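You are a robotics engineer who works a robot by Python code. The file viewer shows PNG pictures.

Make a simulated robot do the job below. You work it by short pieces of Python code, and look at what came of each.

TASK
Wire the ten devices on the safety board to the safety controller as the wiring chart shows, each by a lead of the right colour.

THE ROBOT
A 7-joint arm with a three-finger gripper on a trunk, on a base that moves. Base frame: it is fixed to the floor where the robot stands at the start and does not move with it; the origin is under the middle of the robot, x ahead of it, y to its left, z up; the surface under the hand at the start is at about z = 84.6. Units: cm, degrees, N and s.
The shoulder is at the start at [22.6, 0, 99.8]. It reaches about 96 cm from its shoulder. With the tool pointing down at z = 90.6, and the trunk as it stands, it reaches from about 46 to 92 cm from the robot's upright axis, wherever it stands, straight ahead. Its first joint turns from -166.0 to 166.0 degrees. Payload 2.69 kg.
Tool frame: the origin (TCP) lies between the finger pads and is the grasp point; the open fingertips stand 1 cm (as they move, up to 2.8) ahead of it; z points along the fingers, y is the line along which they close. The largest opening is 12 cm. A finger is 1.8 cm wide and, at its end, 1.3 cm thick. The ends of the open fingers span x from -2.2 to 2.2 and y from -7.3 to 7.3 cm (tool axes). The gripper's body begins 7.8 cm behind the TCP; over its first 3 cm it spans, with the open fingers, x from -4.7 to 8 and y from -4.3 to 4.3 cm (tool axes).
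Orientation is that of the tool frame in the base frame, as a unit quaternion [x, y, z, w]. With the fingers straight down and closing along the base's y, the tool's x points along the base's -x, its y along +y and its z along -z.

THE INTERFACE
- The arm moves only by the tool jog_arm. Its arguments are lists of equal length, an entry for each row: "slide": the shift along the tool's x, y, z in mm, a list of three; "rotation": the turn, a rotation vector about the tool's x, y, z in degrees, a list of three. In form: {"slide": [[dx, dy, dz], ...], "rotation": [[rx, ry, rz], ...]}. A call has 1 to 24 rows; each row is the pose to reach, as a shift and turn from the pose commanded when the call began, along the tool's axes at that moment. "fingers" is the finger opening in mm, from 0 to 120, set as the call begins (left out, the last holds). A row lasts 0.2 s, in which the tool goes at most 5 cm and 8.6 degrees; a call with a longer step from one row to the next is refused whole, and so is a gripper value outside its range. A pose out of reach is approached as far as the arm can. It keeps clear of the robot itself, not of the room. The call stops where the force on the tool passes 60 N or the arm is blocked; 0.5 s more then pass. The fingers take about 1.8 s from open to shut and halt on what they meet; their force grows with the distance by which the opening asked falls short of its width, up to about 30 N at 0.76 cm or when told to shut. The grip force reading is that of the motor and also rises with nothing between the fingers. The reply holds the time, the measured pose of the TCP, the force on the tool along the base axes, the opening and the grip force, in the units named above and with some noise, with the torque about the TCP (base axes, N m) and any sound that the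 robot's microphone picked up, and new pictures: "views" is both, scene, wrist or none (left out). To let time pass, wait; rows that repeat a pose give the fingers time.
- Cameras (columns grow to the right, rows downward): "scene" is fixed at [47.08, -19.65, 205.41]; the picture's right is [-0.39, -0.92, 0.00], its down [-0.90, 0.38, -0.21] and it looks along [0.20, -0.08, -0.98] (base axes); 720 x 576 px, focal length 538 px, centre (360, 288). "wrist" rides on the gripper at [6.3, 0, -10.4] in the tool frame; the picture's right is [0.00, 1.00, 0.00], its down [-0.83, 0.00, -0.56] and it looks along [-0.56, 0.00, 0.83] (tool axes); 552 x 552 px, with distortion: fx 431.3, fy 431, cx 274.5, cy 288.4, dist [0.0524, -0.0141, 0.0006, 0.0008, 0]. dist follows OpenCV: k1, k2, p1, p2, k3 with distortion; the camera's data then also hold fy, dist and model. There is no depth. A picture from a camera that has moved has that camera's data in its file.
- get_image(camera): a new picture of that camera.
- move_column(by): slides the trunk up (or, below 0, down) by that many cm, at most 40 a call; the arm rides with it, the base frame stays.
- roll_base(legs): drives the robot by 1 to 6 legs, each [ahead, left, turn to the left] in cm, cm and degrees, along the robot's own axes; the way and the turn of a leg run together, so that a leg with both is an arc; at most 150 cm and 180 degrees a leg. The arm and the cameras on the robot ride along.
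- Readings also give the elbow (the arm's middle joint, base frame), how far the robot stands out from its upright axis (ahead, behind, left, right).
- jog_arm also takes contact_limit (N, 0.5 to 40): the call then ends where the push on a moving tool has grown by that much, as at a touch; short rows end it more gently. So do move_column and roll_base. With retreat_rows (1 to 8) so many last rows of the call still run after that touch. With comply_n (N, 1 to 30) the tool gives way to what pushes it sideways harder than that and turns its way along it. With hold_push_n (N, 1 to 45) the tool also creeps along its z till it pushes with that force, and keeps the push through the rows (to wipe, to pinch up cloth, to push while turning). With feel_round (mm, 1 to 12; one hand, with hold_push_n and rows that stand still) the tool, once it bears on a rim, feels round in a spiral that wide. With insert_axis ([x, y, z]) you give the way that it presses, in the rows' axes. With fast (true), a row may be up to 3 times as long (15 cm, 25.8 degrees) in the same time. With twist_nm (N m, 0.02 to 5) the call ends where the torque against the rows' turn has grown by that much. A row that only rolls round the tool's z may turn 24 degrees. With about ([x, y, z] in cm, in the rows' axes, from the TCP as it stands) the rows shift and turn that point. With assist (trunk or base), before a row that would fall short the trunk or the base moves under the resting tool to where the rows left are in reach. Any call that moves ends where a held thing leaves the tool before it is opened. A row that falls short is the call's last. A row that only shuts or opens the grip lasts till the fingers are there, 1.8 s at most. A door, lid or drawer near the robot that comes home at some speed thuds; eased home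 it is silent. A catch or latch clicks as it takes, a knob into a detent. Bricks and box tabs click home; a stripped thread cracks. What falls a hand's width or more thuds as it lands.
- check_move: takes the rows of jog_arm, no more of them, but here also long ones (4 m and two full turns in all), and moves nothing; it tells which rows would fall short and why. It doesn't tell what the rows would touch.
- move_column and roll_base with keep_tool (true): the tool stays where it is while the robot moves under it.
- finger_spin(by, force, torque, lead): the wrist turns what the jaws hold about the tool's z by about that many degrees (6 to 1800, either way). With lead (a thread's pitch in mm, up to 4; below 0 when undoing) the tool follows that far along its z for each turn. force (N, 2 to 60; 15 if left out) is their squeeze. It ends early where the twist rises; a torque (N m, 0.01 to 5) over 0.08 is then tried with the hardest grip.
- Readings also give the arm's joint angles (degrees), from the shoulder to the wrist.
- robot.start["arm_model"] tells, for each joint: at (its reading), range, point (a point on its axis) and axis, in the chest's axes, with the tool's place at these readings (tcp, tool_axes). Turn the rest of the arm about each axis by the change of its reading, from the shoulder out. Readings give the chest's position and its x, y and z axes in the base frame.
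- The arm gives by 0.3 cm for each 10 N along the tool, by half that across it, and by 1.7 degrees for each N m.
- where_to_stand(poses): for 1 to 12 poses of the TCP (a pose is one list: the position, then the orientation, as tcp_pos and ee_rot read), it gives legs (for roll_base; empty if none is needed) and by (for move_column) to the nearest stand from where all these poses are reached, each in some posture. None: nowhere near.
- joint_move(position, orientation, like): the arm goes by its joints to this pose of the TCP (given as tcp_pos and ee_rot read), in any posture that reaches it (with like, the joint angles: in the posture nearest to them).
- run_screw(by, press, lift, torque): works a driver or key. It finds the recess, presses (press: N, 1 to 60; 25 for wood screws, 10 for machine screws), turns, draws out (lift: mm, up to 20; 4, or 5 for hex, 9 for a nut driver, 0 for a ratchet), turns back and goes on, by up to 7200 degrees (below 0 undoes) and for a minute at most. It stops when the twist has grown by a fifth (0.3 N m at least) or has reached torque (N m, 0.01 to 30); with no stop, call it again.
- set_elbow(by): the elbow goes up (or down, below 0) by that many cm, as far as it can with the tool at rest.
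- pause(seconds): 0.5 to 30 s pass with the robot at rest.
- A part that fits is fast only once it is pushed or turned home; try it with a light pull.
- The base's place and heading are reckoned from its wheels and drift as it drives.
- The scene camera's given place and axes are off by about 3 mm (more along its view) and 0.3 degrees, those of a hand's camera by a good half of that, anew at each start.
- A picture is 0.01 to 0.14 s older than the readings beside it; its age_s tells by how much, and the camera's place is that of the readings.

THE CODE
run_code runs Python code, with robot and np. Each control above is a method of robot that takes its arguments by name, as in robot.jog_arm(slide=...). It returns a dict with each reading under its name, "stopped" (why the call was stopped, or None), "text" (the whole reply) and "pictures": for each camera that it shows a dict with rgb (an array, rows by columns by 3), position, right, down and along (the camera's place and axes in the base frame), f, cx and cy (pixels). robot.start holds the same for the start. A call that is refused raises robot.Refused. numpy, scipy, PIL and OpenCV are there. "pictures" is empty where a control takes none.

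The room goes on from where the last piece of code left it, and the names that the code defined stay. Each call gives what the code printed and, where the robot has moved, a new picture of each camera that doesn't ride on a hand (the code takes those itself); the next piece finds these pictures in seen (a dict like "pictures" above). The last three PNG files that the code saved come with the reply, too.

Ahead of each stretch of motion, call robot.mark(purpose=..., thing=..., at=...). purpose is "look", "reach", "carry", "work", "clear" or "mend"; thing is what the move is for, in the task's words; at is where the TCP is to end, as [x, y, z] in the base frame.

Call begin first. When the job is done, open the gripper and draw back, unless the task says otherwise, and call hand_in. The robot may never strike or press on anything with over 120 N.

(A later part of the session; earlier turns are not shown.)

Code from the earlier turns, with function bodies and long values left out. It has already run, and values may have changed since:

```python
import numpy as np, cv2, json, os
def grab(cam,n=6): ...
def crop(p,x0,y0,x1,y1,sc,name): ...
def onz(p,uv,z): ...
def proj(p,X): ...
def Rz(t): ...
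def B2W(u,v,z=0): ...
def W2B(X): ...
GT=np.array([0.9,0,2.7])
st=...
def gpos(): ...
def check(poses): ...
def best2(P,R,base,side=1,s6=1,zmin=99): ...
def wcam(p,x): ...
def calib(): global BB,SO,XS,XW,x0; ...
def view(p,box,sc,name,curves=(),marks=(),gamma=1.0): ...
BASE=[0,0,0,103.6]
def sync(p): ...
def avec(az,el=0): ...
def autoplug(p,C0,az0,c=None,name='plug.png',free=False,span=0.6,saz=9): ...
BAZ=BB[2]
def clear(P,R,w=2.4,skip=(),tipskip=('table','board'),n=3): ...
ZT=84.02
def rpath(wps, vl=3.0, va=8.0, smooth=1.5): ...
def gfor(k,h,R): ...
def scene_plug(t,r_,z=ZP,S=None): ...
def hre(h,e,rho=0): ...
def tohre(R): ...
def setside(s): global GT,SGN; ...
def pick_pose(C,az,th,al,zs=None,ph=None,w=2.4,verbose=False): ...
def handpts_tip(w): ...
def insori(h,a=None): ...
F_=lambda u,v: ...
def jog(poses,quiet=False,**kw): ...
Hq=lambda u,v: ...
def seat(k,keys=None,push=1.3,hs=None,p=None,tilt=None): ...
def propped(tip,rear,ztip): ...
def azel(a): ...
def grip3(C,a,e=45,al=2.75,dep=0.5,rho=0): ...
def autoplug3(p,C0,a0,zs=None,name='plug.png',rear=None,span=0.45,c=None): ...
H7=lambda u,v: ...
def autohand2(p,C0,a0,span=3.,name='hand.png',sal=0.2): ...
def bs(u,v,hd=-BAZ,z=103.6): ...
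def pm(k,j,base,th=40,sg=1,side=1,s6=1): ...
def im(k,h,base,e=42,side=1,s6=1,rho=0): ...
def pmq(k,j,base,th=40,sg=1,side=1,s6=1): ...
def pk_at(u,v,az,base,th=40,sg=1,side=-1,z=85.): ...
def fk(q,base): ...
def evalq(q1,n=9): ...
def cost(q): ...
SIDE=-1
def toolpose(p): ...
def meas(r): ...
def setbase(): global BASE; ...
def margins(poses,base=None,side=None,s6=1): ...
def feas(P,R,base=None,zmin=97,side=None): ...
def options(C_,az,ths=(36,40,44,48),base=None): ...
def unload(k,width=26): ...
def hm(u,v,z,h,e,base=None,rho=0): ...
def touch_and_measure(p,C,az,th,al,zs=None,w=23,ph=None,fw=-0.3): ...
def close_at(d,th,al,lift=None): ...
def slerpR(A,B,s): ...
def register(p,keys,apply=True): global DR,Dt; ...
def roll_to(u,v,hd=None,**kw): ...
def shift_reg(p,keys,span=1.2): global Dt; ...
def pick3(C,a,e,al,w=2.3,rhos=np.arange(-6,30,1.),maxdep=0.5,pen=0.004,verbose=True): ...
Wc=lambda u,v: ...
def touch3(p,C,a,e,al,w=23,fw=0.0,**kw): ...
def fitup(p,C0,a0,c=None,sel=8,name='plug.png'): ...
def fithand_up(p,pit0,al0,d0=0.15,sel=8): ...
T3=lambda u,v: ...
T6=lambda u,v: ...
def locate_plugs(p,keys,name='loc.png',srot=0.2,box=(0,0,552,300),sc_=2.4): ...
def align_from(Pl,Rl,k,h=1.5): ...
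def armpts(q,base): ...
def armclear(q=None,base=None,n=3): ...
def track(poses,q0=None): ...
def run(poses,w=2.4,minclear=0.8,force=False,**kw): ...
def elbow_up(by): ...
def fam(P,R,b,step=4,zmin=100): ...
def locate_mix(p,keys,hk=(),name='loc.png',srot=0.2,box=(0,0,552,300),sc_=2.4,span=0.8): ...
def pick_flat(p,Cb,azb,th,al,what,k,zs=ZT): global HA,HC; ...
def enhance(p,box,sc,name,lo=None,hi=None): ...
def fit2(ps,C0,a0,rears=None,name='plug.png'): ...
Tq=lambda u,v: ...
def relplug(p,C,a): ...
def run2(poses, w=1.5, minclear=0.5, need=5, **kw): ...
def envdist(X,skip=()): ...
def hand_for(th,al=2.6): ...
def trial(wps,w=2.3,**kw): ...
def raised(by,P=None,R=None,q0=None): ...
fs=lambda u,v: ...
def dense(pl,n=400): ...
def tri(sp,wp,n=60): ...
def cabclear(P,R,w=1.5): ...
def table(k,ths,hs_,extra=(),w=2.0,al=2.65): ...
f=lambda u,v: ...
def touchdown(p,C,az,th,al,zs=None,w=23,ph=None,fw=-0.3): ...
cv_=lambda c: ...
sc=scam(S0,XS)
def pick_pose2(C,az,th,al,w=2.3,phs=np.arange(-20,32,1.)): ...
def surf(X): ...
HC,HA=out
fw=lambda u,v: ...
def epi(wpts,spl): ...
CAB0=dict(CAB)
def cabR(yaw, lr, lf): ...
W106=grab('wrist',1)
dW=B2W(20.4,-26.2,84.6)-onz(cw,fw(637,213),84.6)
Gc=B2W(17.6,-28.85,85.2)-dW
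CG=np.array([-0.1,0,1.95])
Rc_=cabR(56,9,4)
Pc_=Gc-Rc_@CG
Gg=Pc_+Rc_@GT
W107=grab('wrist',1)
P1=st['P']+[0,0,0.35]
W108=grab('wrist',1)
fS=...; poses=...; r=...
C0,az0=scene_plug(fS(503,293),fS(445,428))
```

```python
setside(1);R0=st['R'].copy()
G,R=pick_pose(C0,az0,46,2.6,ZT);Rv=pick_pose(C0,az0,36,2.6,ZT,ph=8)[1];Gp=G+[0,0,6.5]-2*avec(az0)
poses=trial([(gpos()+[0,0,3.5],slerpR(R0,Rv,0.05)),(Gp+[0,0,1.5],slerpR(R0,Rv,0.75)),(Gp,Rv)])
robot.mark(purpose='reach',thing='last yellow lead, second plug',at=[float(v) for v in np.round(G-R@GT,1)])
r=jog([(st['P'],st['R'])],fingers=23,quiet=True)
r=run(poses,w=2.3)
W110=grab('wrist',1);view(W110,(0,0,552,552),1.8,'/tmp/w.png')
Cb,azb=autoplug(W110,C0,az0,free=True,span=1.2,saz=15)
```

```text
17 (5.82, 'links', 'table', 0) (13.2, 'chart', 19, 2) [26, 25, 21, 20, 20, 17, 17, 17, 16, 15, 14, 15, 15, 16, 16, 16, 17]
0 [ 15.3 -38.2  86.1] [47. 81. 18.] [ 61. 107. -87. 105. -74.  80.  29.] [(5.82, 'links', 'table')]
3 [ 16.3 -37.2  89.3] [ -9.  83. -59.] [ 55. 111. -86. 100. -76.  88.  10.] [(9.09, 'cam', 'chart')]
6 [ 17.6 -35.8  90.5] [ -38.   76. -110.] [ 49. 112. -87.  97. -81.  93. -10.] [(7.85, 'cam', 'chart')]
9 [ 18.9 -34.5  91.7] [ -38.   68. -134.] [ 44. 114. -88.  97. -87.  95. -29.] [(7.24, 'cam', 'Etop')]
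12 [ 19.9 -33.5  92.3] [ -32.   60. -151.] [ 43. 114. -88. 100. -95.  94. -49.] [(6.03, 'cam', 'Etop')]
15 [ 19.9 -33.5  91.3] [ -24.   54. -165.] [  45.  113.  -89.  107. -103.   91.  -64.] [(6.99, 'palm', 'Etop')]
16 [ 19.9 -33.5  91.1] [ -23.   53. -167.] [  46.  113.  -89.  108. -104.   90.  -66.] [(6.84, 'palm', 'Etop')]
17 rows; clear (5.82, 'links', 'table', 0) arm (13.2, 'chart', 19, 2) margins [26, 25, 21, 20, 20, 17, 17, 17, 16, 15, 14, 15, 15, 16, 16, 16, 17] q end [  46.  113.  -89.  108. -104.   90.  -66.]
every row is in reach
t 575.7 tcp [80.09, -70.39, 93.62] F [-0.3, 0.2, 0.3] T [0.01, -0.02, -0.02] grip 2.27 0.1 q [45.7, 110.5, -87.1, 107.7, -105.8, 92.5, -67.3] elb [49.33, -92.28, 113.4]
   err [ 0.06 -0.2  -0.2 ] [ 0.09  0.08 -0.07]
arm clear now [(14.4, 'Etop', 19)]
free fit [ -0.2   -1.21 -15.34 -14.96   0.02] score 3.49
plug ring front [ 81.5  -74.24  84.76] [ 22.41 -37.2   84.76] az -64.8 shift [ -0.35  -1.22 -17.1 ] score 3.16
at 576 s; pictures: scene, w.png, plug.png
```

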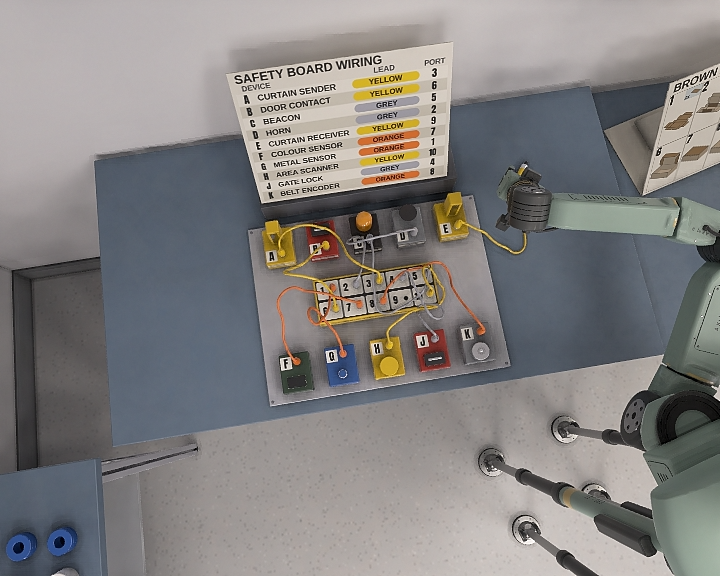

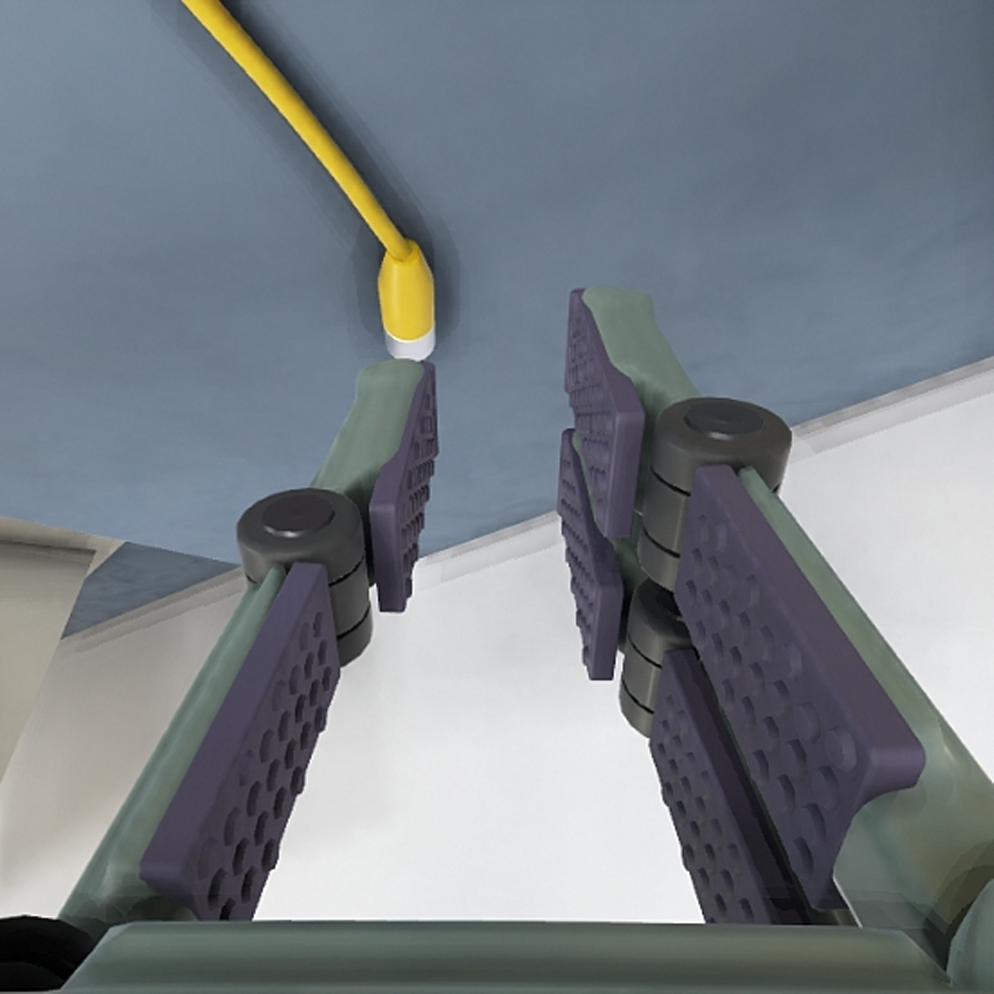

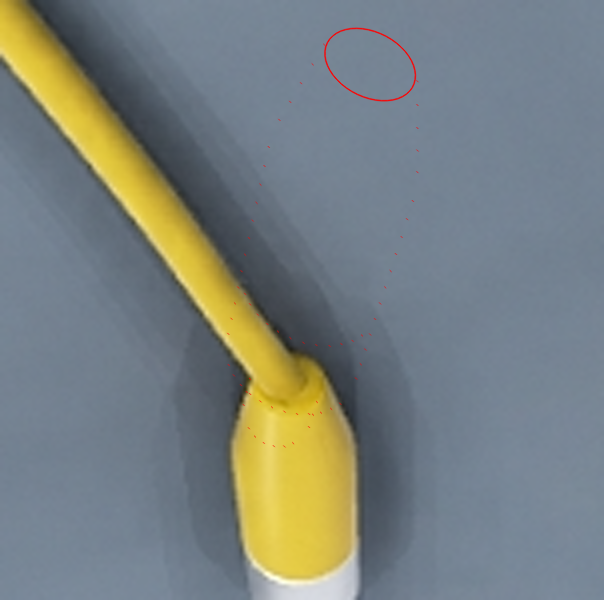

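```python
c=wcam(W110,XW);f18=lambda u,v:np.array([(u+.5)/1.8-.5,(v+.5)/1.8-.5])
Rr_=onz(c,f18(403,250),84.76);Rg=onz(c,f18(410,343),84.76);a_=np.degrees(np.arctan2(*(Rg-Rr_)[1::-1]))
Cb,azb=autoplug(W110,Rr_+4*avec(a_),a_,free=True,span=0.6,saz=9);print(azb-BAZ)
G,R=pick_pose(Cb,azb,46,2.62,ZT,verbose=True);P=G-R@GT;q=track([(P,R)])[0];print(clear(P,R,n=3),np.round(q),armclear(q,n=2))
```

```text
free fit [-0.01  0.01  0.31  0.    0.  ] score 7.27
plug ring front [ 84.18 -77.64  84.76] [ 25.83 -39.87  84.76] az -50.9 shift [-0.01  0.01  0.31] score 7.27
-37.20915943077589
roll 16.0 depth 0.13
[(2.59, 'links', 'table'), (3.53, 'cam', 'table'), (4.59, 'cam', 'board')] [  49.  105.  -97.  114. -126.   88.  -54.] [(9.4, 'Etop', 19), (9.5, 'plugE', 19)]
at 576 s; pictures: plug.png
```

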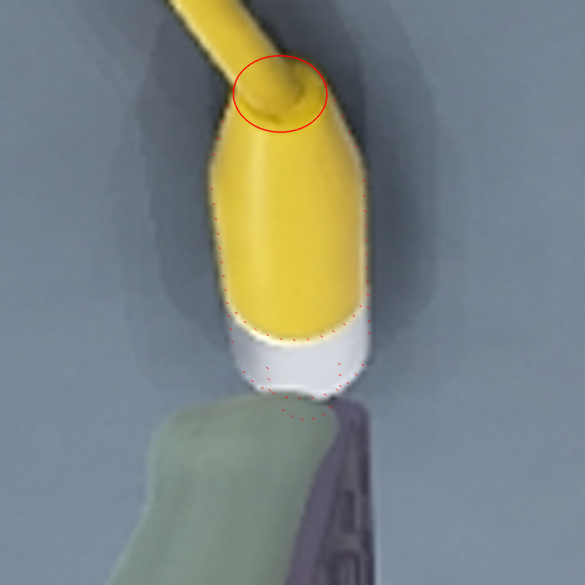

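```python
W111,ok=pick_flat(W110,Cb,azb,45,2.65,'last yellow lead, second plug to port 9','9')
print(ok,HC,HA,armclear(n=2))
S=grab('scene',6)
fS=view(S,(365,240,505,365),9,'/tmp/s.png',marks=[(proj(sc,np.array([SO[k]+[0,0,z] for z in (0,4,8,12)])),(255,0,0)) for k in ('9',)])
```

```text
roll 16.0 depth 0.14
clear (2.99, 'links', 'table', 5) margin 17
every row is in reach
t 577.4 tcp [82.25, -75.52, 87.33] F [-0.6, 0.0, -0.3] T [-0.03, 0.0, -0.01] grip 2.27 0.0 q [50.0, 105.8, -96.7, 113.1, -125.0, 86.3, -54.5] elb [48.14, -94.92, 110.3]
   err [ 0.08  0.05 -0.08] [ 0.07 -0.37  0.25]
t 579.0 tcp [82.33, -75.46, 87.13] F [0.4, -0.3, -0.4] T [-0.01, 0.0, 0.02] grip 2.27 0.0 q [49.9, 105.7, -97.0, 113.2, -125.2, 86.2, -54.3] elb [48.11, -94.61, 110.12]
   extra {'stopped in row 5': "the force on the tool changed by as much as was asked; the commanded pose now lies on the row's line, as far along as the tool got"} 
   err [0.16 0.11 0.52] [ 0.02 -0.37  0.06]
grip point - plan [0.07 0.03 0.03] [0.   0.   0.02]
free fit [ 0.11 -0.03 -0.14  1.9  -0.02] score 5.85
plug ring front [ 84.22 -77.71  84.76] [ 25.88 -39.93  84.76] az -50.7 shift [ 0.08 -0.02  0.2 ] score 5.65
along 2.71 lat -0.11 dyaw 0.2
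t 579.7 tcp [82.33, -75.44, 87.16] F [-0.7, 0.7, 1.6] T [0.01, -0.08, -0.01] grip 1.52 29.6 q [49.9, 105.7, -96.9, 113.2, -125.3, 86.2, -54.3] elb [48.11, -94.61, 110.12]
   extra {'mean force': [0.14, 0.21, 0.5]} 
   err [0.16 0.13 0.08] [ 0.02 -0.37  0.06]
in hand: pitch 44.2 yaw -1.0 along 2.66 depth 0.08 y 0.02 score 6.35 [-1.07 -0.03  4.5 ]
True [-1.07 -0.03  4.5 ] [-0.72 -0.02  0.7 ] [(9.7, 'Etop', 19), (9.9, 'plugE', 19)]
at 580 s; pictures: scene, plug.png, hand.png, s.png
```

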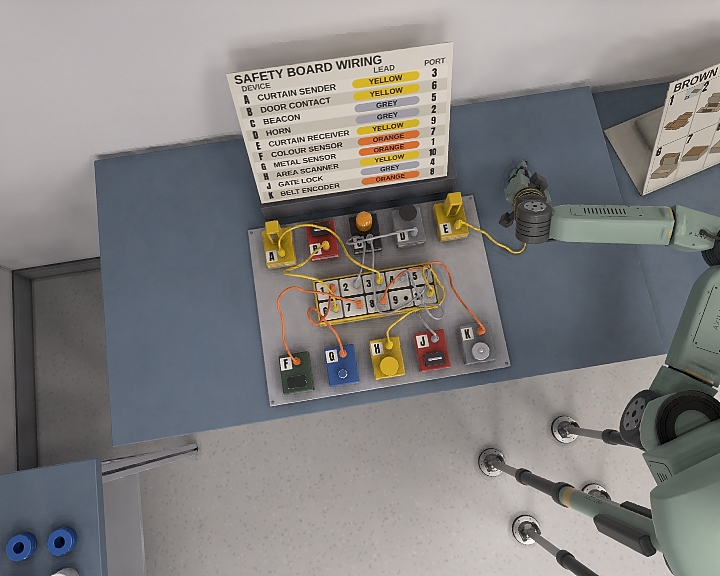

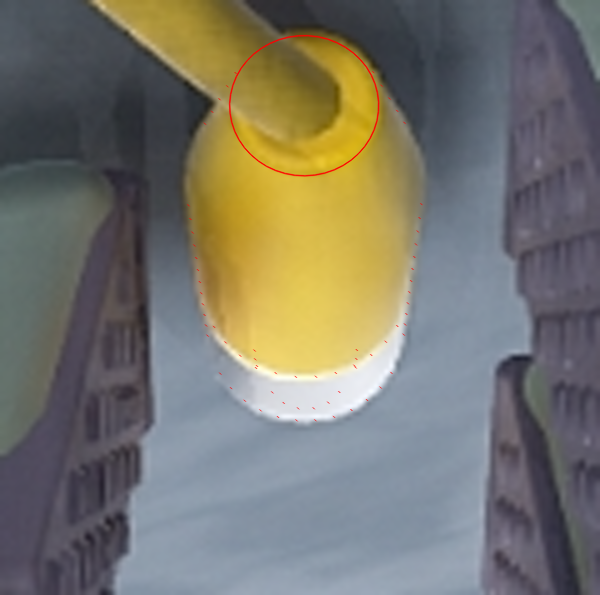

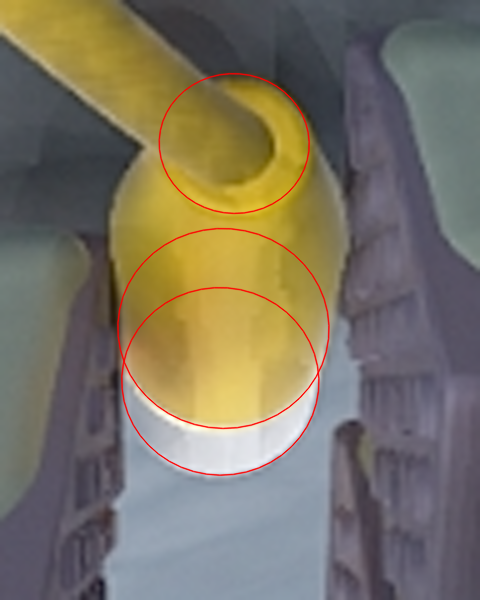

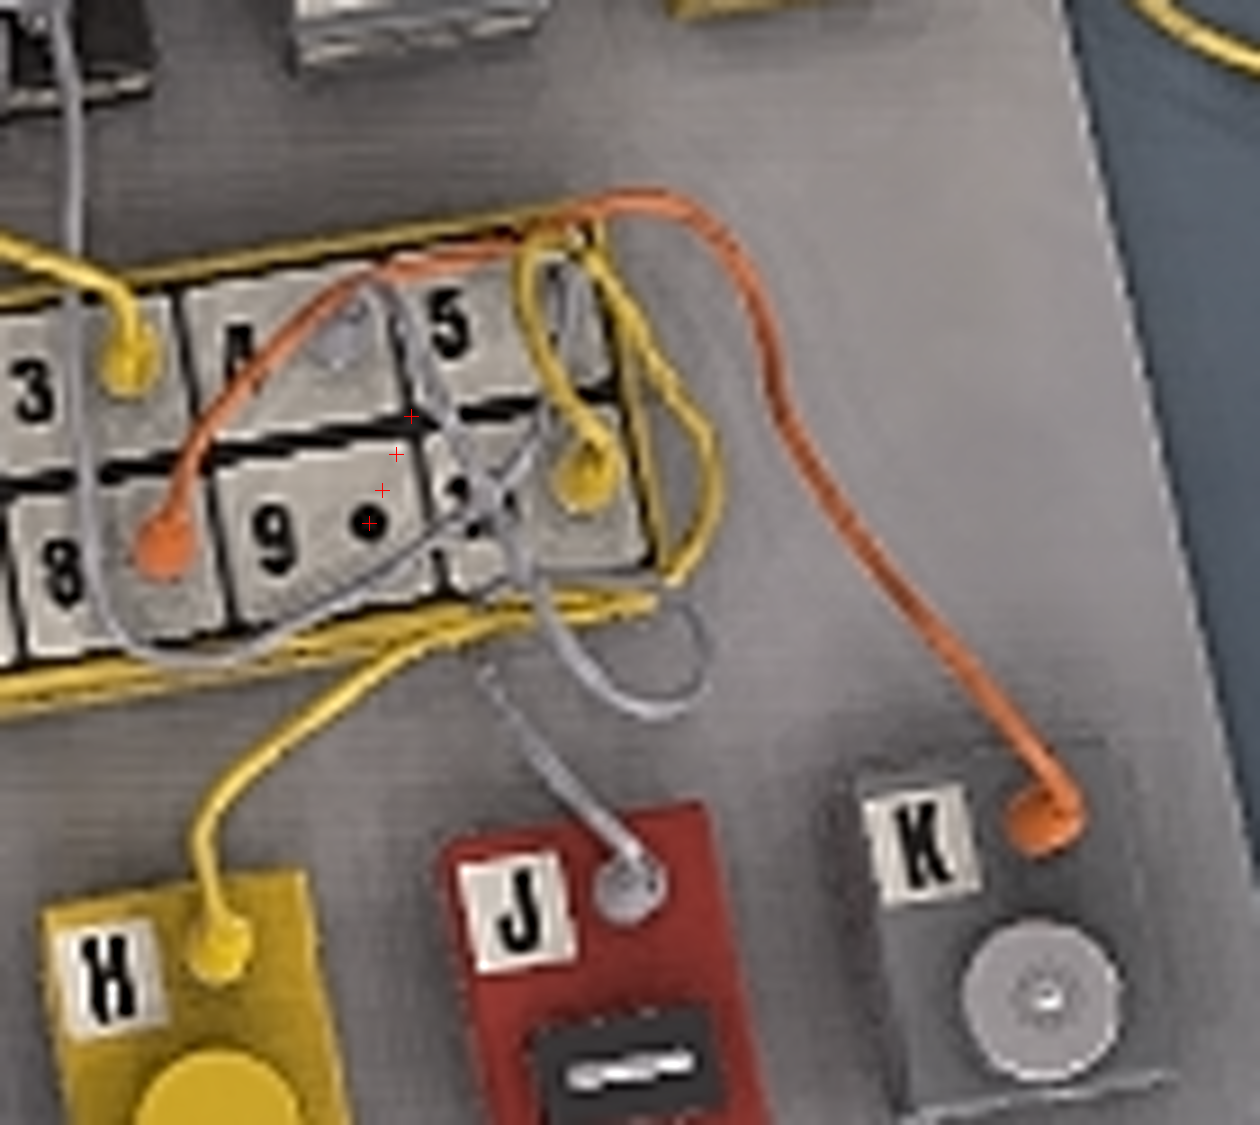

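```python
CAB=dict(CAB0)
CAB['J4']=np.array([onz(sc,fS(*p),z) for p,z in (((345,320),92.8),((362,288),95.5),((392,305),97.3),((420,380),98.8),((470,470),100.2),((520,560),101.5),((570,660),102.8),((620,705),103),((670,712),102.6),((705,680),101.5),((695,620),100),((660,585),99),((600,572),98.4),((530,580),98),((480,600),97.6),((465,630),97.2),((500,690),96.6),((560,770),95.8),((630,850),94.6))])
CAB['H10']=np.array([onz(sc,fS(*p),z) for p,z in (((215,930),92.6),((200,840),93),((230,780),93),((320,715),93.5),((400,655),94.5),((490,620),96),((600,605),97),((670,580),97),((715,480),96),((640,330),95.5),((580,240),97),((525,270),98),((550,370),97),((605,450),94.5))])
R0=st['R'].copy()
for h in (-28,-18,-8):
    Ri=insori(h)
    for hh in (5,1.5,0):
        P=SO['9']+[0,0,hh]-Ri@HC;print(h,hh,clear(P,Ri,1.5,n=2),cabclear(P,Ri),feas(P,Ri))
Ri=insori(-18)
wB=[(gpos()+[0,0,5]-1*avec(azb),slerpR(R0,hre(135,80,0),0.3)),(B2W(18,-35,97),hre(130,80,0)),(B2W(9,-27,104),hre(75,66,0)),(B2W(2,-14,108),hre(22,54,0)),(B2W(-2.5,-2.5,105),Ri),(gfor('9',5.0,Ri),Ri)]
poses=trial(wB,w=1.5)
print([armclear(q,n=1)[0][0] for q in track(poses)]);print([min(cabclear(P,R_),key=lambda t:t[1]) for P,R_ in poses[-12:]])
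```

```text
-28 5 [(2.97, 'tips', 'plug8'), (4.27, 'tips', 'plug10')] [('J4', 0.2, 'links'), ('C5', 2.4, 'tips'), ('K8', 3.4, 'tips'), ('H10', 0.1, 'tips')] 2
-28 1.5 [(1.93, 'tips', 'plug8'), (1.95, 'tips', 'ctl')] [('J4', -0.1, 'links'), ('C5', -0.2, 'tips'), ('K8', 1.9, 'tips'), ('H10', -0.1, 'links')] 4
-28 0 [(0.45, 'tips', 'ctl'), (1.7, 'links', 'plug8')] [('J4', -0.2, 'links'), ('C5', -0.2, 'tips'), ('K8', 2.0, 'tips'), ('H10', -0.2, 'links')] 5
-18 5 [(3.04, 'tips', 'plug8'), (3.98, 'tips', 'plug10')] [('J4', -0.2, 'links'), ('C5', 2.2, 'tips'), ('K8', 3.5, 'tips'), ('H10', -0.1, 'tips')] 4
-18 1.5 [(1.95, 'tips', 'ctl'), (2.16, 'tips', 'plug8')] [('J4', -0.2, 'links'), ('C5', -0.2, 'tips'), ('K8', 2.0, 'tips'), ('H10', -0.2, 'links')] 5
-18 0 [(0.45, 'tips', 'ctl'), (1.89, 'box', 'plugH')] [('J4', -0.2, 'links'), ('C5', -0.2, 'tips'), ('K8', 2.2, 'tips'), ('H10', -0.2, 'links')] 5
-8 5 [(3.21, 'tips', 'plug8'), (3.67, 'tips', 'plug10')] [('J4', -0.2, 'links'), ('C5', 1.9, 'tips'), ('K8', 3.7, 'tips'), ('H10', -0.2, 'tips')] 5
-8 1.5 [(1.95, 'tips', 'ctl'), (2.37, 'tips', 'plug8')] [('J4', -0.2, 'links'), ('C5', -0.1, 'tips'), ('K8', 2.2, 'tips'), ('H10', -0.2, 'links')] 8
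-8 0 [(0.45, 'tips', 'ctl'), (2.34, 'tips', 'plug8')] [('J4', -0.2, 'links'), ('C5', -0.2, 'tips'), ('K8', 2.3, 'tips'), ('H10', -0.2, 'links')] 8
29 (3.04, 'tips', 'plug8', 28) (10.5, 'Etop', 19, 0) [24, 22, 23, 20, 18, 17, 15, 14, 17, 17, 19, 20, 21, 23, 23, 23, 22, 19, 18, 15, 11, 8, 5, 1, -1, 1, 2, 4, 4]
0 [ 23.6 -38.1  85.6] [ -22.   46. -158.] [  50.  106.  -94.  112. -121.   87.  -57.] [(3.95, 'links', 'table')]
3 [ 21.8 -37.   91.4] [ -17.   69. -152.] [ 50. 105. -81.  96. -94.  93. -74.] [(10.13, 'palm', 'chart')]
6 [ 18.6 -35.3  96. ] [105.  85. -25.] [ 45. 104. -74.  77. -75. 105. -79.] [(11.48, 'palm', 'chart')]
9 [ 14.5 -31.9  99.7] [103.  75.  -6.] [ 49. 106. -71.  84. -64. 100. -52.] [(9.86, 'tips', 'chart')]
12 [ 10.6 -28.4 102.8] [82. 68. -3.] [ 55. 109. -67.  97. -61.  89. -21.] [(10.65, 'tips', 'Etop')]
15 [  7.1 -23.4 105.1] [58. 63. -2.] [ 57. 114. -63. 109. -66.  79.  15.] [(12.2, 'tips', 'Etop')]
18 [  3.9 -17.5 106.9] [34. 57. -2.] [ 47. 121. -62. 115. -78.  81.  56.] [(13.68, 'tips', 'plug5')]
21 [  0.9 -11.1 107.2] [11. 52. -2.] [ 23. 123. -69. 110. -90.  99.  92.] [(12.01, 'tips', 'plug10')]
24 [ -1.8  -4.3 105.2] [-13.  46.  -2.] [ -5. 124. -87.  92. -95. 115. 115.] [(10.53, 'tips', 'plug8')]
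27 [-2.3 -5.2 97.5] [-19.  44.  -1.] [ -7. 121. -96.  97. -94. 112. 128.] [(3.48, 'tips', 'plug8')]
28 [-2.2 -5.6 96.5] [-19.  44.  -1.] [ -7. 121. -97.  99. -94. 111. 129.] [(3.04, 'tips', 'plug8')]
[10.5, 12.7, 13.2, 12.8, 12.1, 11.0, 11.6, 12.5, 12.8, 14.3, 15.0, 15.2, 15.5, 16.0, 16.5, 16.7, 17.0, 17.2, 17.6, 18.0, 17.9, 17.8, 17.6, 17.5, 17.7, 17.7, 17.4, 17.2, 16.3]
[('H10', 11.6, 'tips'), ('H10', 10.5, 'tips'), ('H10', 9.7, 'tips'), ('J4', 8.5, 'tips'), ('J4', 6.7, 'tips'), ('J4', 5.1, 'tips'), ('J4', 3.2, 'tips'), ('J4', 2.2, 'tips'), ('J4', 1.6, 'tips'), ('J4', -0.2, 'tips'), ('J4', -0.2, 'tips'), ('J4', -0.2, 'links')]
at 580 s; pictures: none, as the robot has not moved
```

```python
off=lambda du,dv,dz=0:B2W(du,dv,dz)-B2W(0,0,0)
for h in (0,8):
    Ri=insori(h)
    wB=[(gpos()+[0,0,5]-1*avec(azb),slerpR(R0,hre(135,80,0),0.3)),(B2W(18,-35,97),hre(130,80,0)),(B2W(10,-27,103),hre(82,66,0)),(B2W(3,-14,106),hre(42,53,0)),(B2W(-0.5,-2.5,104),hre(18,45,0)),(gfor('9',5.0,Ri)+off(0,2),Ri)]
    poses=trial(wB,w=1.5)
    print([min(cabclear(P,R_),key=lambda t:t[1]) for P,R_ in poses[-12:]]);r=check(poses)
    for hh,dv in ((3.25,1),(1.5,0),(0,0)):
        P=SO['9']+off(0,dv,hh)-Ri@HC;print(h,hh,clear(P,Ri,1.5,n=2),cabclear(P,Ri),feas(P,Ri))
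```

```text
26 (2.11, 'tips', 'plug8', 25) (10.5, 'Etop', 19, 0) [24, 22, 23, 21, 18, 17, 15, 14, 16, 17, 20, 20, 22, 24, 24, 24, 24, 23, 21, 18, 16, 14, 11, 8, 7, 8]
0 [ 23.6 -38.1  85.6] [ -22.   46. -158.] [  50.  106.  -94.  112. -121.   87.  -57.] [(3.93, 'links', 'table')]
3 [ 21.8 -37.   91.3] [ -18.   68. -152.] [ 50. 105. -81.  96. -95.  93. -74.] [(10.11, 'palm', 'chart')]
6 [ 18.7 -35.4  95.8] [ 98.  85. -32.] [ 45. 104. -74.  78. -76. 105. -79.] [(11.43, 'palm', 'chart')]
9 [ 14.7 -31.7  99.5] [105.  74.  -5.] [ 48. 105. -71.  83. -64. 100. -54.] [(9.64, 'tips', 'chart')]
12 [ 10.8 -27.7 102.3] [85. 67. -2.] [ 54. 107. -67.  96. -61.  89. -23.] [(9.84, 'tips', 'Etop')]
15 [  6.8 -21.  104.4] [62. 60. -2.] [ 56. 114. -65. 110. -66.  74.  14.] [(11.25, 'tips', 'Etop')]
18 [  2.9 -13.3 105.7] [41. 53. -1.] [ 43. 119. -64. 118. -84.  76.  58.] [(11.24, 'tips', 'plug5')]
21 [  0.2  -5.  104.3] [22. 47. -0.] [ 19. 121. -74. 113. -99.  91.  89.] [(9.2, 'tips', 'plug10')]
24 [-2.  -3.4 97.5] [ 2. 44. -1.] [   1.  116.  -87.  108. -105.  107.  114.] [(2.96, 'tips', 'plug8')]
25 [-2.2 -3.6 96.5] [-1. 44. -1.] [  -1.  116.  -89.  107. -105.  108.  117.] [(2.11, 'tips', 'plug8')]
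[('H10', 14.3, 'tips'), ('H10', 12.1, 'tips'), ('H10', 10.2, 'tips'), ('H10', 8.7, 'tips'), ('H10', 7.2, 'tips'), ('J4', 5.6, 'tips'), ('J4', 4.0, 'tips'), ('J4', 2.4, 'tips'), ('J4', 0.8, 'tips'), ('J4', -0.1, 'links'), ('J4', 0.2, 'links'), ('J4', 0.3, 'links')]
every row is in reach
0 3.25 [(1.88, 'tips', 'plug8'), (3.7, 'tips', 'ctl')] [('J4', -0.2, 'links'), ('C5', 0.6, 'tips'), ('K8', 2.2, 'tips'), ('H10', -0.1, 'tips')] 9
0 1.5 [(1.95, 'tips', 'ctl'), (2.5, 'tips', 'plug8')] [('J4', -0.2, 'links'), ('C5', -0.1, 'tips'), ('K8', 2.4, 'tips'), ('H10', -0.2, 'links')] 10
0 0 [(0.45, 'tips', 'ctl'), (2.39, 'tips', 'plug8')] [('J4', -0.1, 'links'), ('C5', -0.2, 'tips'), ('K8', 2.5, 'tips'), ('H10', -0.3, 'links')] 10
26 (2.31, 'tips', 'plug8', 25) (10.5, 'Etop', 19, 0) [24, 22, 23, 21, 18, 17, 15, 14, 16, 17, 20, 20, 22, 24, 24, 24, 24, 24, 21, 18, 16, 14, 10, 10, 9, 10]
0 [ 23.6 -38.1  85.6] [ -22.   46. -158.] [  50.  106.  -94.  112. -121.   87.  -57.] [(3.93, 'links', 'table')]
3 [ 21.8 -37.   91.3] [ -18.   68. -152.] [ 50. 105. -81.  96. -95.  93. -73.] [(10.1, 'palm', 'chart')]
6 [ 18.8 -35.4  95.8] [ 97.  85. -33.] [ 45. 104. -74.  78. -76. 105. -79.] [(11.43, 'palm', 'chart')]
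9 [ 14.7 -31.7  99.4] [105.  74.  -5.] [ 48. 105. -71.  83. -64. 100. -54.] [(9.66, 'tips', 'chart')]
12 [ 10.8 -27.8 102.3] [85. 67. -2.] [ 54. 107. -67.  96. -61.  89. -23.] [(9.83, 'tips', 'Etop')]
15 [  6.8 -21.1 104.4] [62. 60. -2.] [ 56. 114. -65. 110. -66.  74.  14.] [(11.22, 'tips', 'Etop')]
18 [  2.9 -13.4 105.7] [41. 53. -1.] [ 43. 119. -64. 118. -84.  76.  58.] [(11.28, 'tips', 'plug5')]
21 [  0.3  -5.1 104.3] [23. 47. -0.] [ 19. 121. -74. 113. -98.  90.  89.] [(9.21, 'tips', 'plug10')]
24 [-2.  -3.4 97.5] [ 8. 44. -1.] [   4.  114.  -84.  112. -108.  104.  109.] [(3.06, 'tips', 'plug8')]
25 [-2.2 -3.6 96.5] [ 7. 44. -1.] [   3.  114.  -85.  112. -108.  105.  111.] [(2.31, 'tips', 'plug8')]
[('K8', 14.4, 'tips'), ('H10', 12.1, 'tips'), ('H10', 10.3, 'tips'), ('H10', 8.7, 'tips'), ('H10', 7.3, 'tips'), ('J4', 5.7, 'tips'), ('J4', 4.1, 'tips'), ('J4', 2.5, 'tips'), ('J4', 0.8, 'tips'), ('J4', -0.2, 'links'), ('J4', -0.2, 'links'), ('J4', -0.1, 'links')]
every row is in reach
8 3.25 [(2.05, 'tips', 'plug8'), (3.58, 'tips', 'plug10')] [('J4', -0.2, 'links'), ('C5', 0.3, 'tips'), ('K8', 2.4, 'tips'), ('H10', -0.2, 'tips')] 11
8 1.5 [(1.95, 'tips', 'ctl'), (2.38, 'tips', 'plug10')] [('J4', -0.2, 'links'), ('C5', -0.1, 'tips'), ('K8', 2.6, 'tips'), ('H10', -0.2, 'links')] 12
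8 0 [(0.45, 'tips', 'ctl'), (2.24, 'box', 'plugJ')] [('J4', -0.2, 'palm'), ('C5', -0.2, 'tips'), ('K8', 2.7, 'tips'), ('H10', -0.2, 'links')] 12
at 580 s; pictures: scene
```

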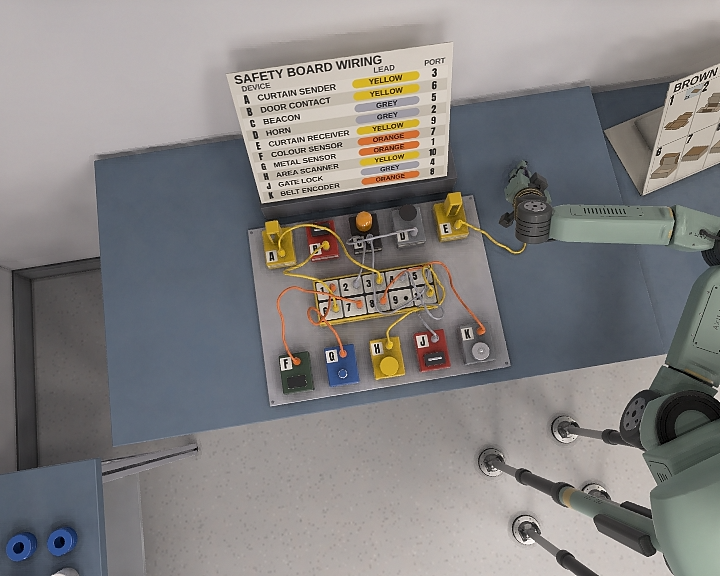

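```python
Ri=insori(0)
wB=[(gpos()+[0,0,5]-1*avec(azb),slerpR(R0,hre(135,80,0),0.3)),(B2W(18,-35,97),hre(130,80,0)),(B2W(10,-27,103),hre(82,66,0)),(B2W(3.5,-14,106),hre(44,53,0)),(B2W(0,-1.5,105.5),hre(20,45,0)),(gfor('9',5.0,Ri)+off(0,2),Ri)]
poses=rpath(wB,vl=3.0,va=8.4)
robot.mark(purpose='carry',thing='last yellow lead, second plug to port 9',at=[float(v) for v in np.round(poses[-1][0],1)])
r=run(poses,w=1.5)
W112=grab('wrist',1);c=wcam(W112,XW)
view(W112,(0,0,552,552),2,'/tmp/w.png',marks=[(proj(c,np.array([SO[k] for k in SO if (SO[k]-c['position'])@c['along']>3])),(255,0,0))])
crop(grab('scene',1),330,190,530,380,5,'/tmp/s.png')
```

```text
27 rows; clear (2.11, 'tips', 'plug8', 26) arm (10.5, 'Etop', 19, 0) margins [24, 22, 23, 20, 18, 17, 15, 14, 17, 17, 20, 20, 23, 24, 24, 24, 24, 24, 21, 18, 16, 13, 12, 9, 8, 7, 8] q end [  -1.  116.  -89.  107. -105.  108.  117.]
every row is in reach
t 583.2 tcp [71.54, -61.61, 105.24] F [-0.2, -0.1, -0.7] T [-0.02, -0.01, -0.05] grip 1.52 29.5 q [56.0, 110.0, -66.3, 101.8, -61.0, 81.8, -9.0] elb [44.74, -96.26, 114.1]
   err [ 0.11  0.15 -0.18] [0.18 0.   0.05]
t 586.4 tcp [63.9, -35.62, 97.61] F [0.0, 0.7, 0.1] T [-0.02, -0.02, 0.0] grip 1.52 29.5 q [-0.5, 113.8, -87.0, 107.7, -106.6, 109.4, 115.7] elb [55.78, -66.58, 115.23]
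   err [ 0.09  0.15 -0.09] [ 0.03 -0.42 -0.06]
arm clear now [(15.9, 'table', 0)]
at 586 s; pictures: scene, w.png, s.png
```

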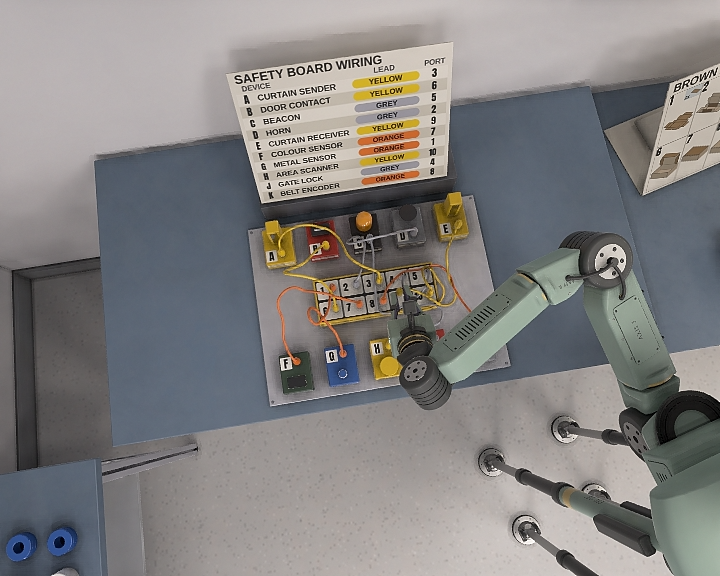

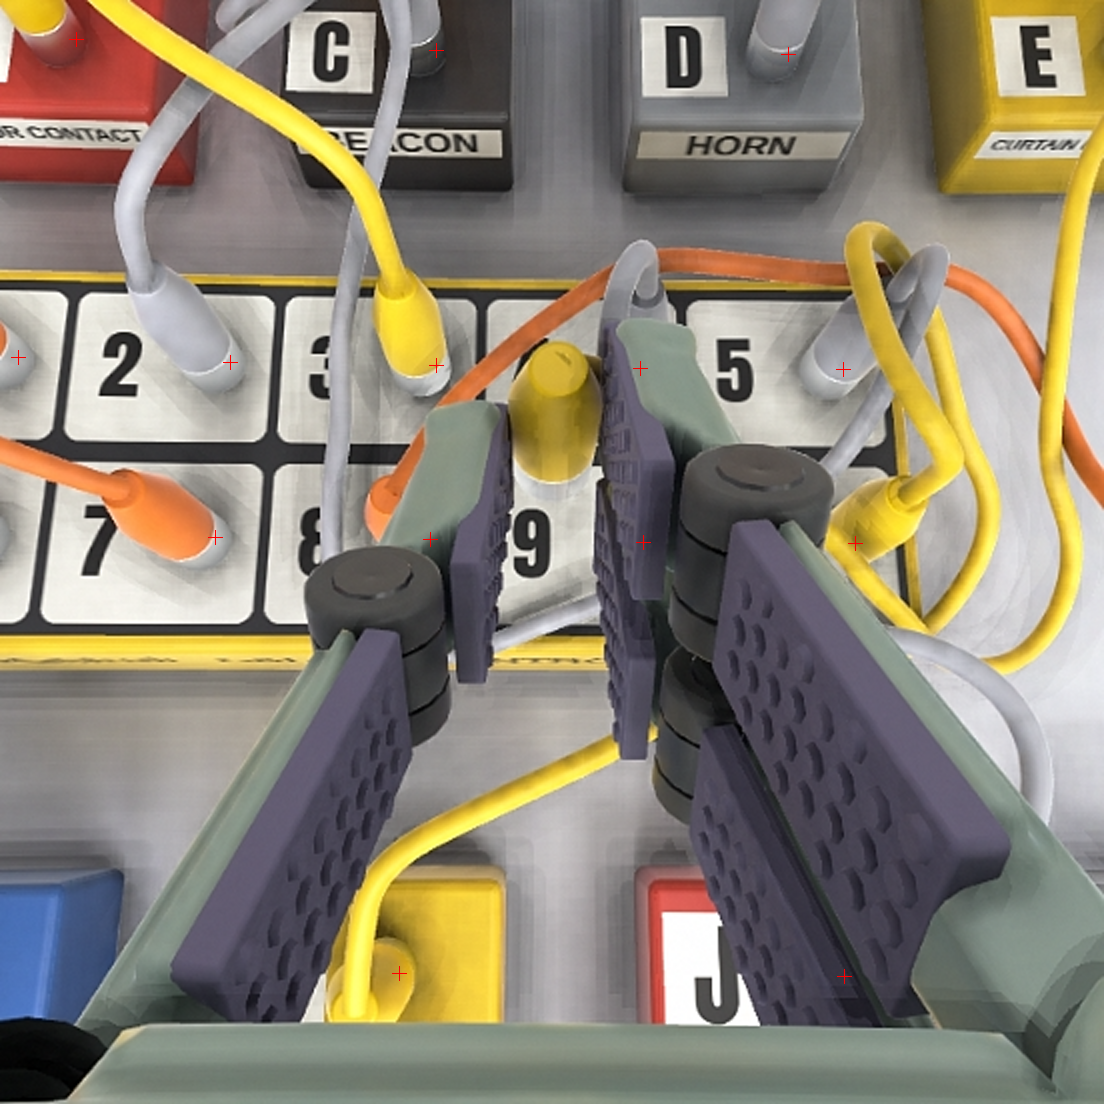

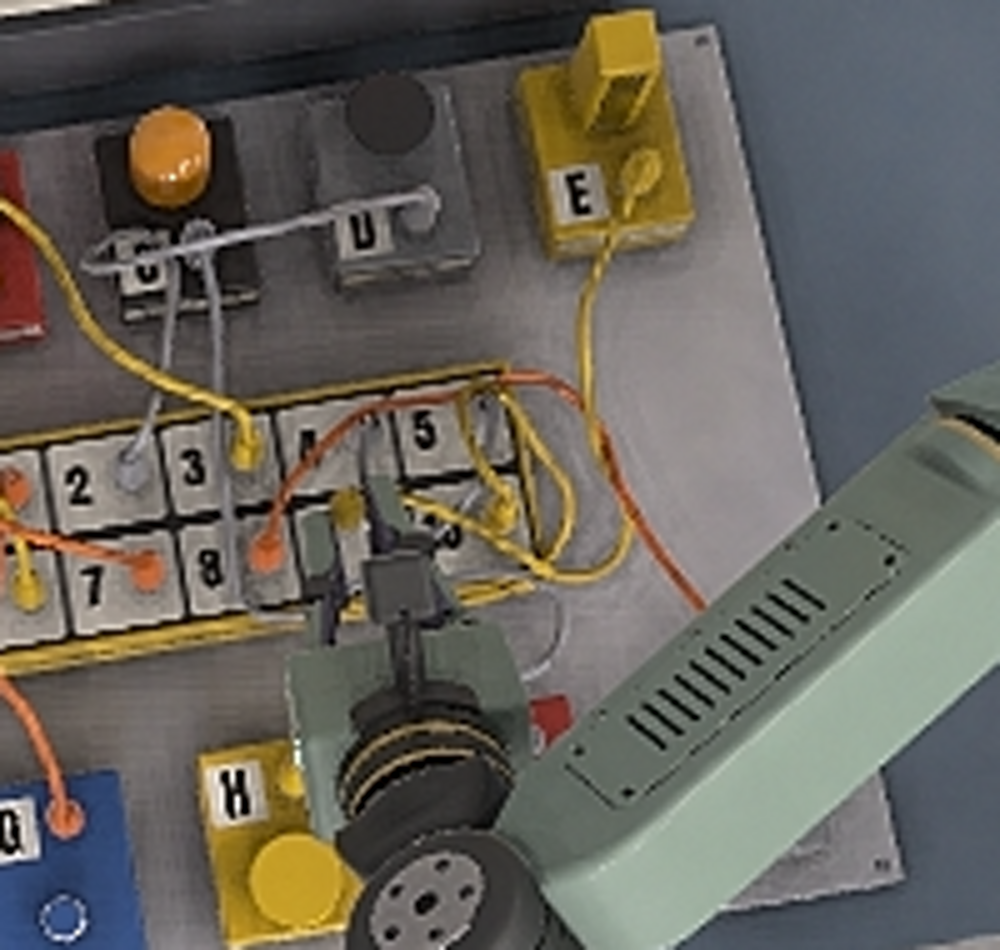

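```python
out=autohand2(W112,HC,HA)
Pl,Rl=locate_mix(W112,['2','3','7','5','D'],[],box=(200,80,480,380),sc_=4)
print(W2B(Pl+Rl@out[0])-W2B(SO['9']),Rl@out[1])
S=grab('scene',6);fS=view(S,(375,255,465,335),12,'/tmp/s.png',marks=[(proj(sc,np.array([SO['9']])),(255,0,0))])
```

```text
in hand: pitch 44.0 yaw -0.9 along 2.70 depth 0.08 y 0.02 score 6.00 [-1.09 -0.03  4.52]
shift [-0.05 -0.36  0.05 -0.11 -0.01 -0.17] score 5.08
[0.24 1.94 5.06] [ 0.01 -0.   -1.  ]
at 586 s; pictures: hand.png, loc.png, s.png
```

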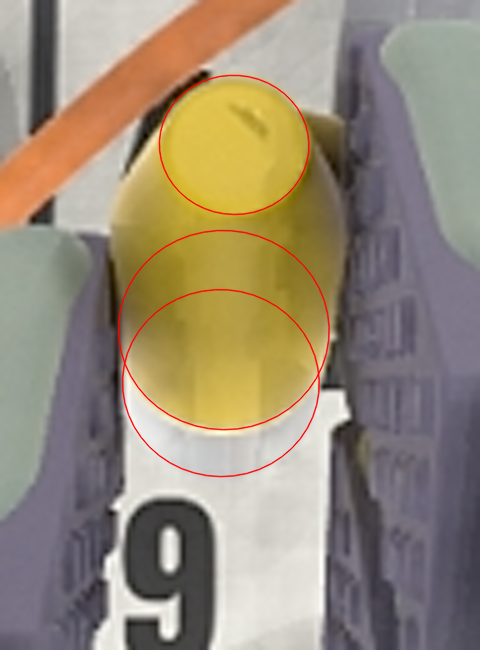

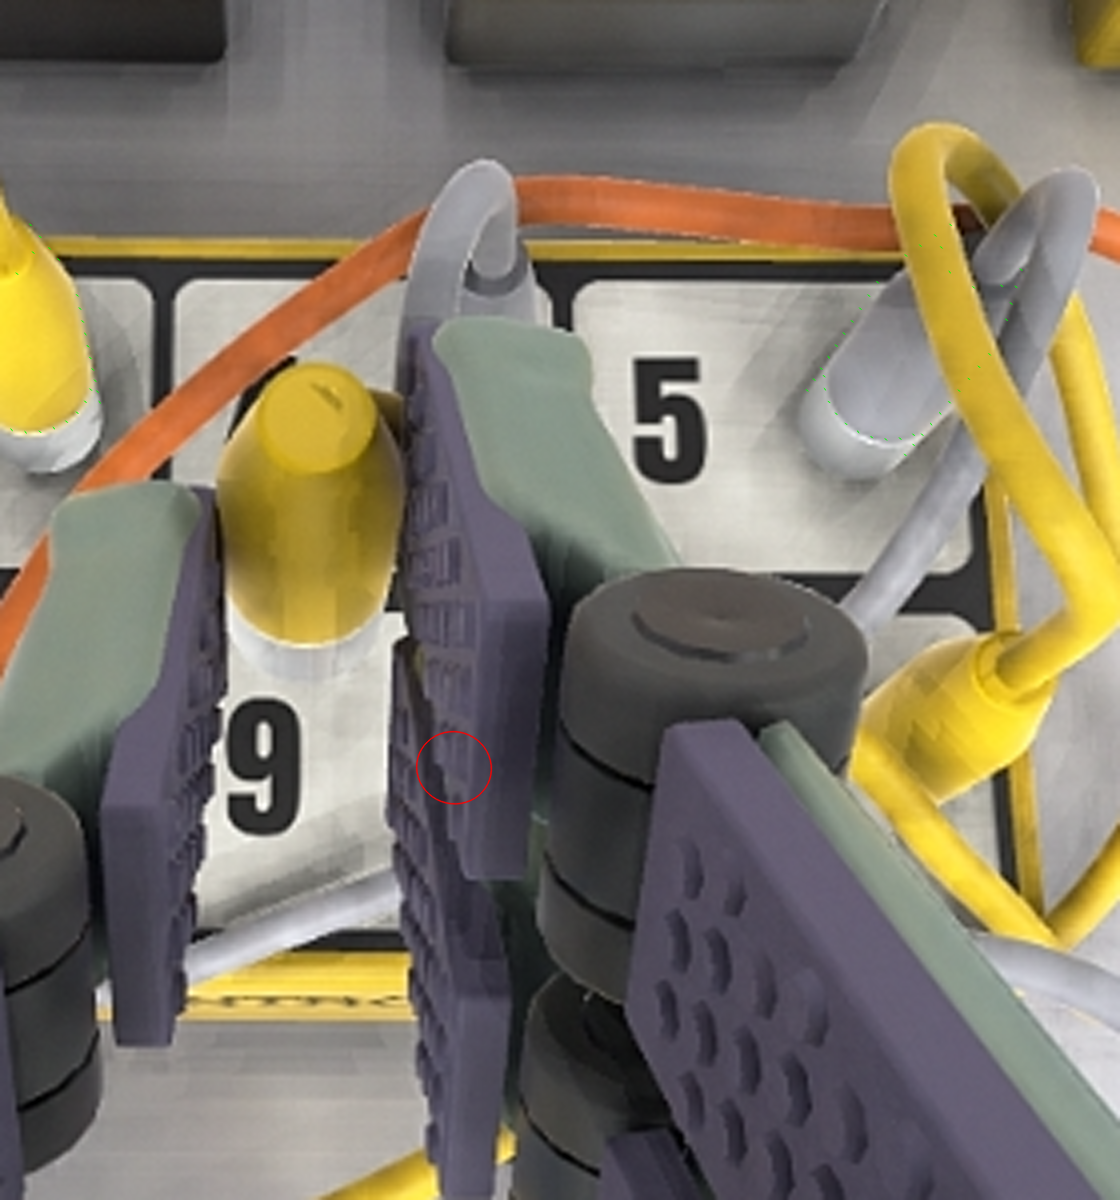

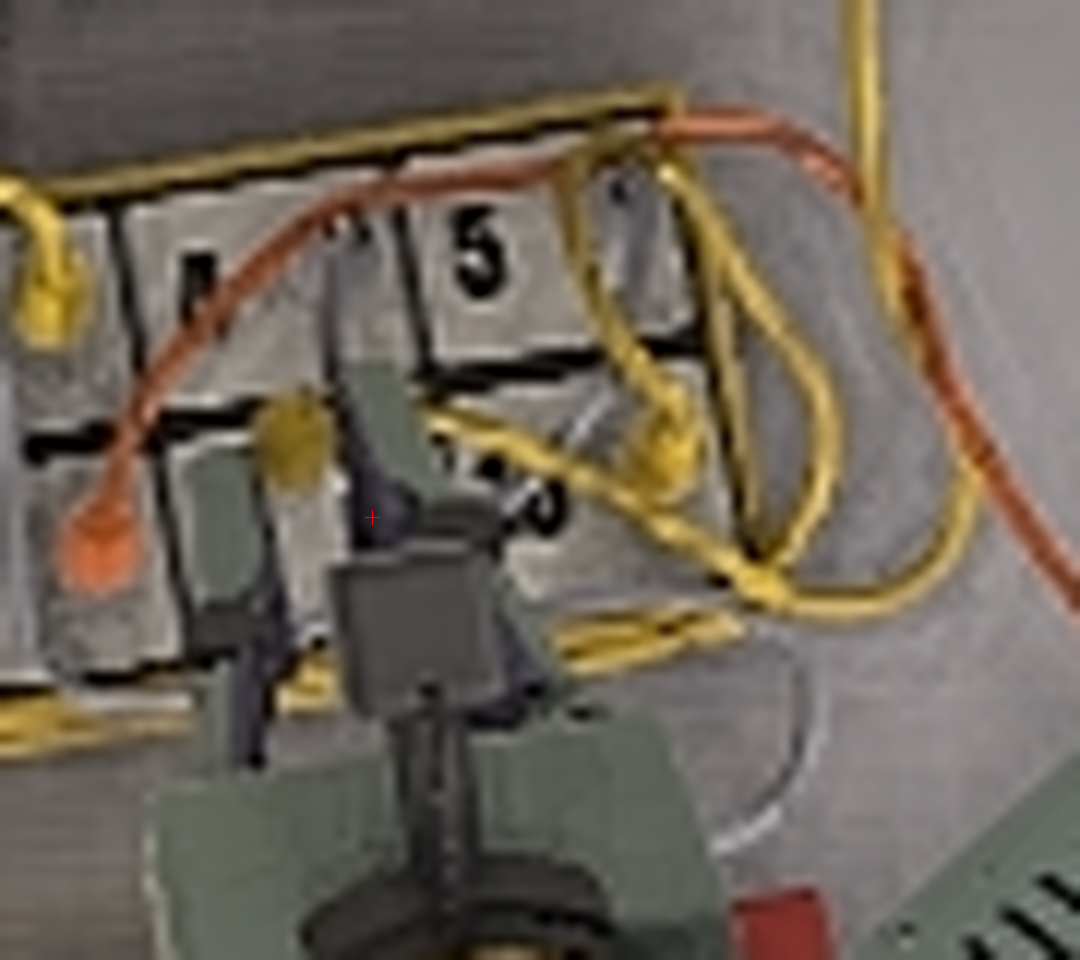

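```python
HC,HA=out
r=align_from(Pl,Rl,'9',h=1.8)
W113=grab('wrist',1)
Pl,Rl=locate_mix(W113,['3','5','7'],[],box=(100,0,552,450),sc_=2.4)
print(W2B(Pl+Rl@HC)-W2B(SO['9']),Rl@HA)
S=grab('scene',3);fS=view(S,(375,255,465,335),12,'/tmp/s.png',marks=[(proj(sc,np.array([SO['9']])),(255,0,0))])
```

```text
now: ring - hole [0.69 1.83 5.06]
t 587.5 tcp [63.27, -37.63, 94.47] F [0.0, 0.8, 1.0] T [0.02, -0.01, 0.06] grip 1.52 29.9 q [2.1, 111.8, -88.5, 113.1, -107.8, 108.5, 119.4] elb [56.72, -68.29, 114.08]
   err [-0.06  0.08 -0.06] [0.17 0.18 0.1 ]
shift [ 0.03 -0.4   0.01 -0.02  0.07  0.09] score 5.60
[0.04 0.02 1.81] [-0.  0. -1.]
at 588 s; pictures: scene, loc.png, s.png
```

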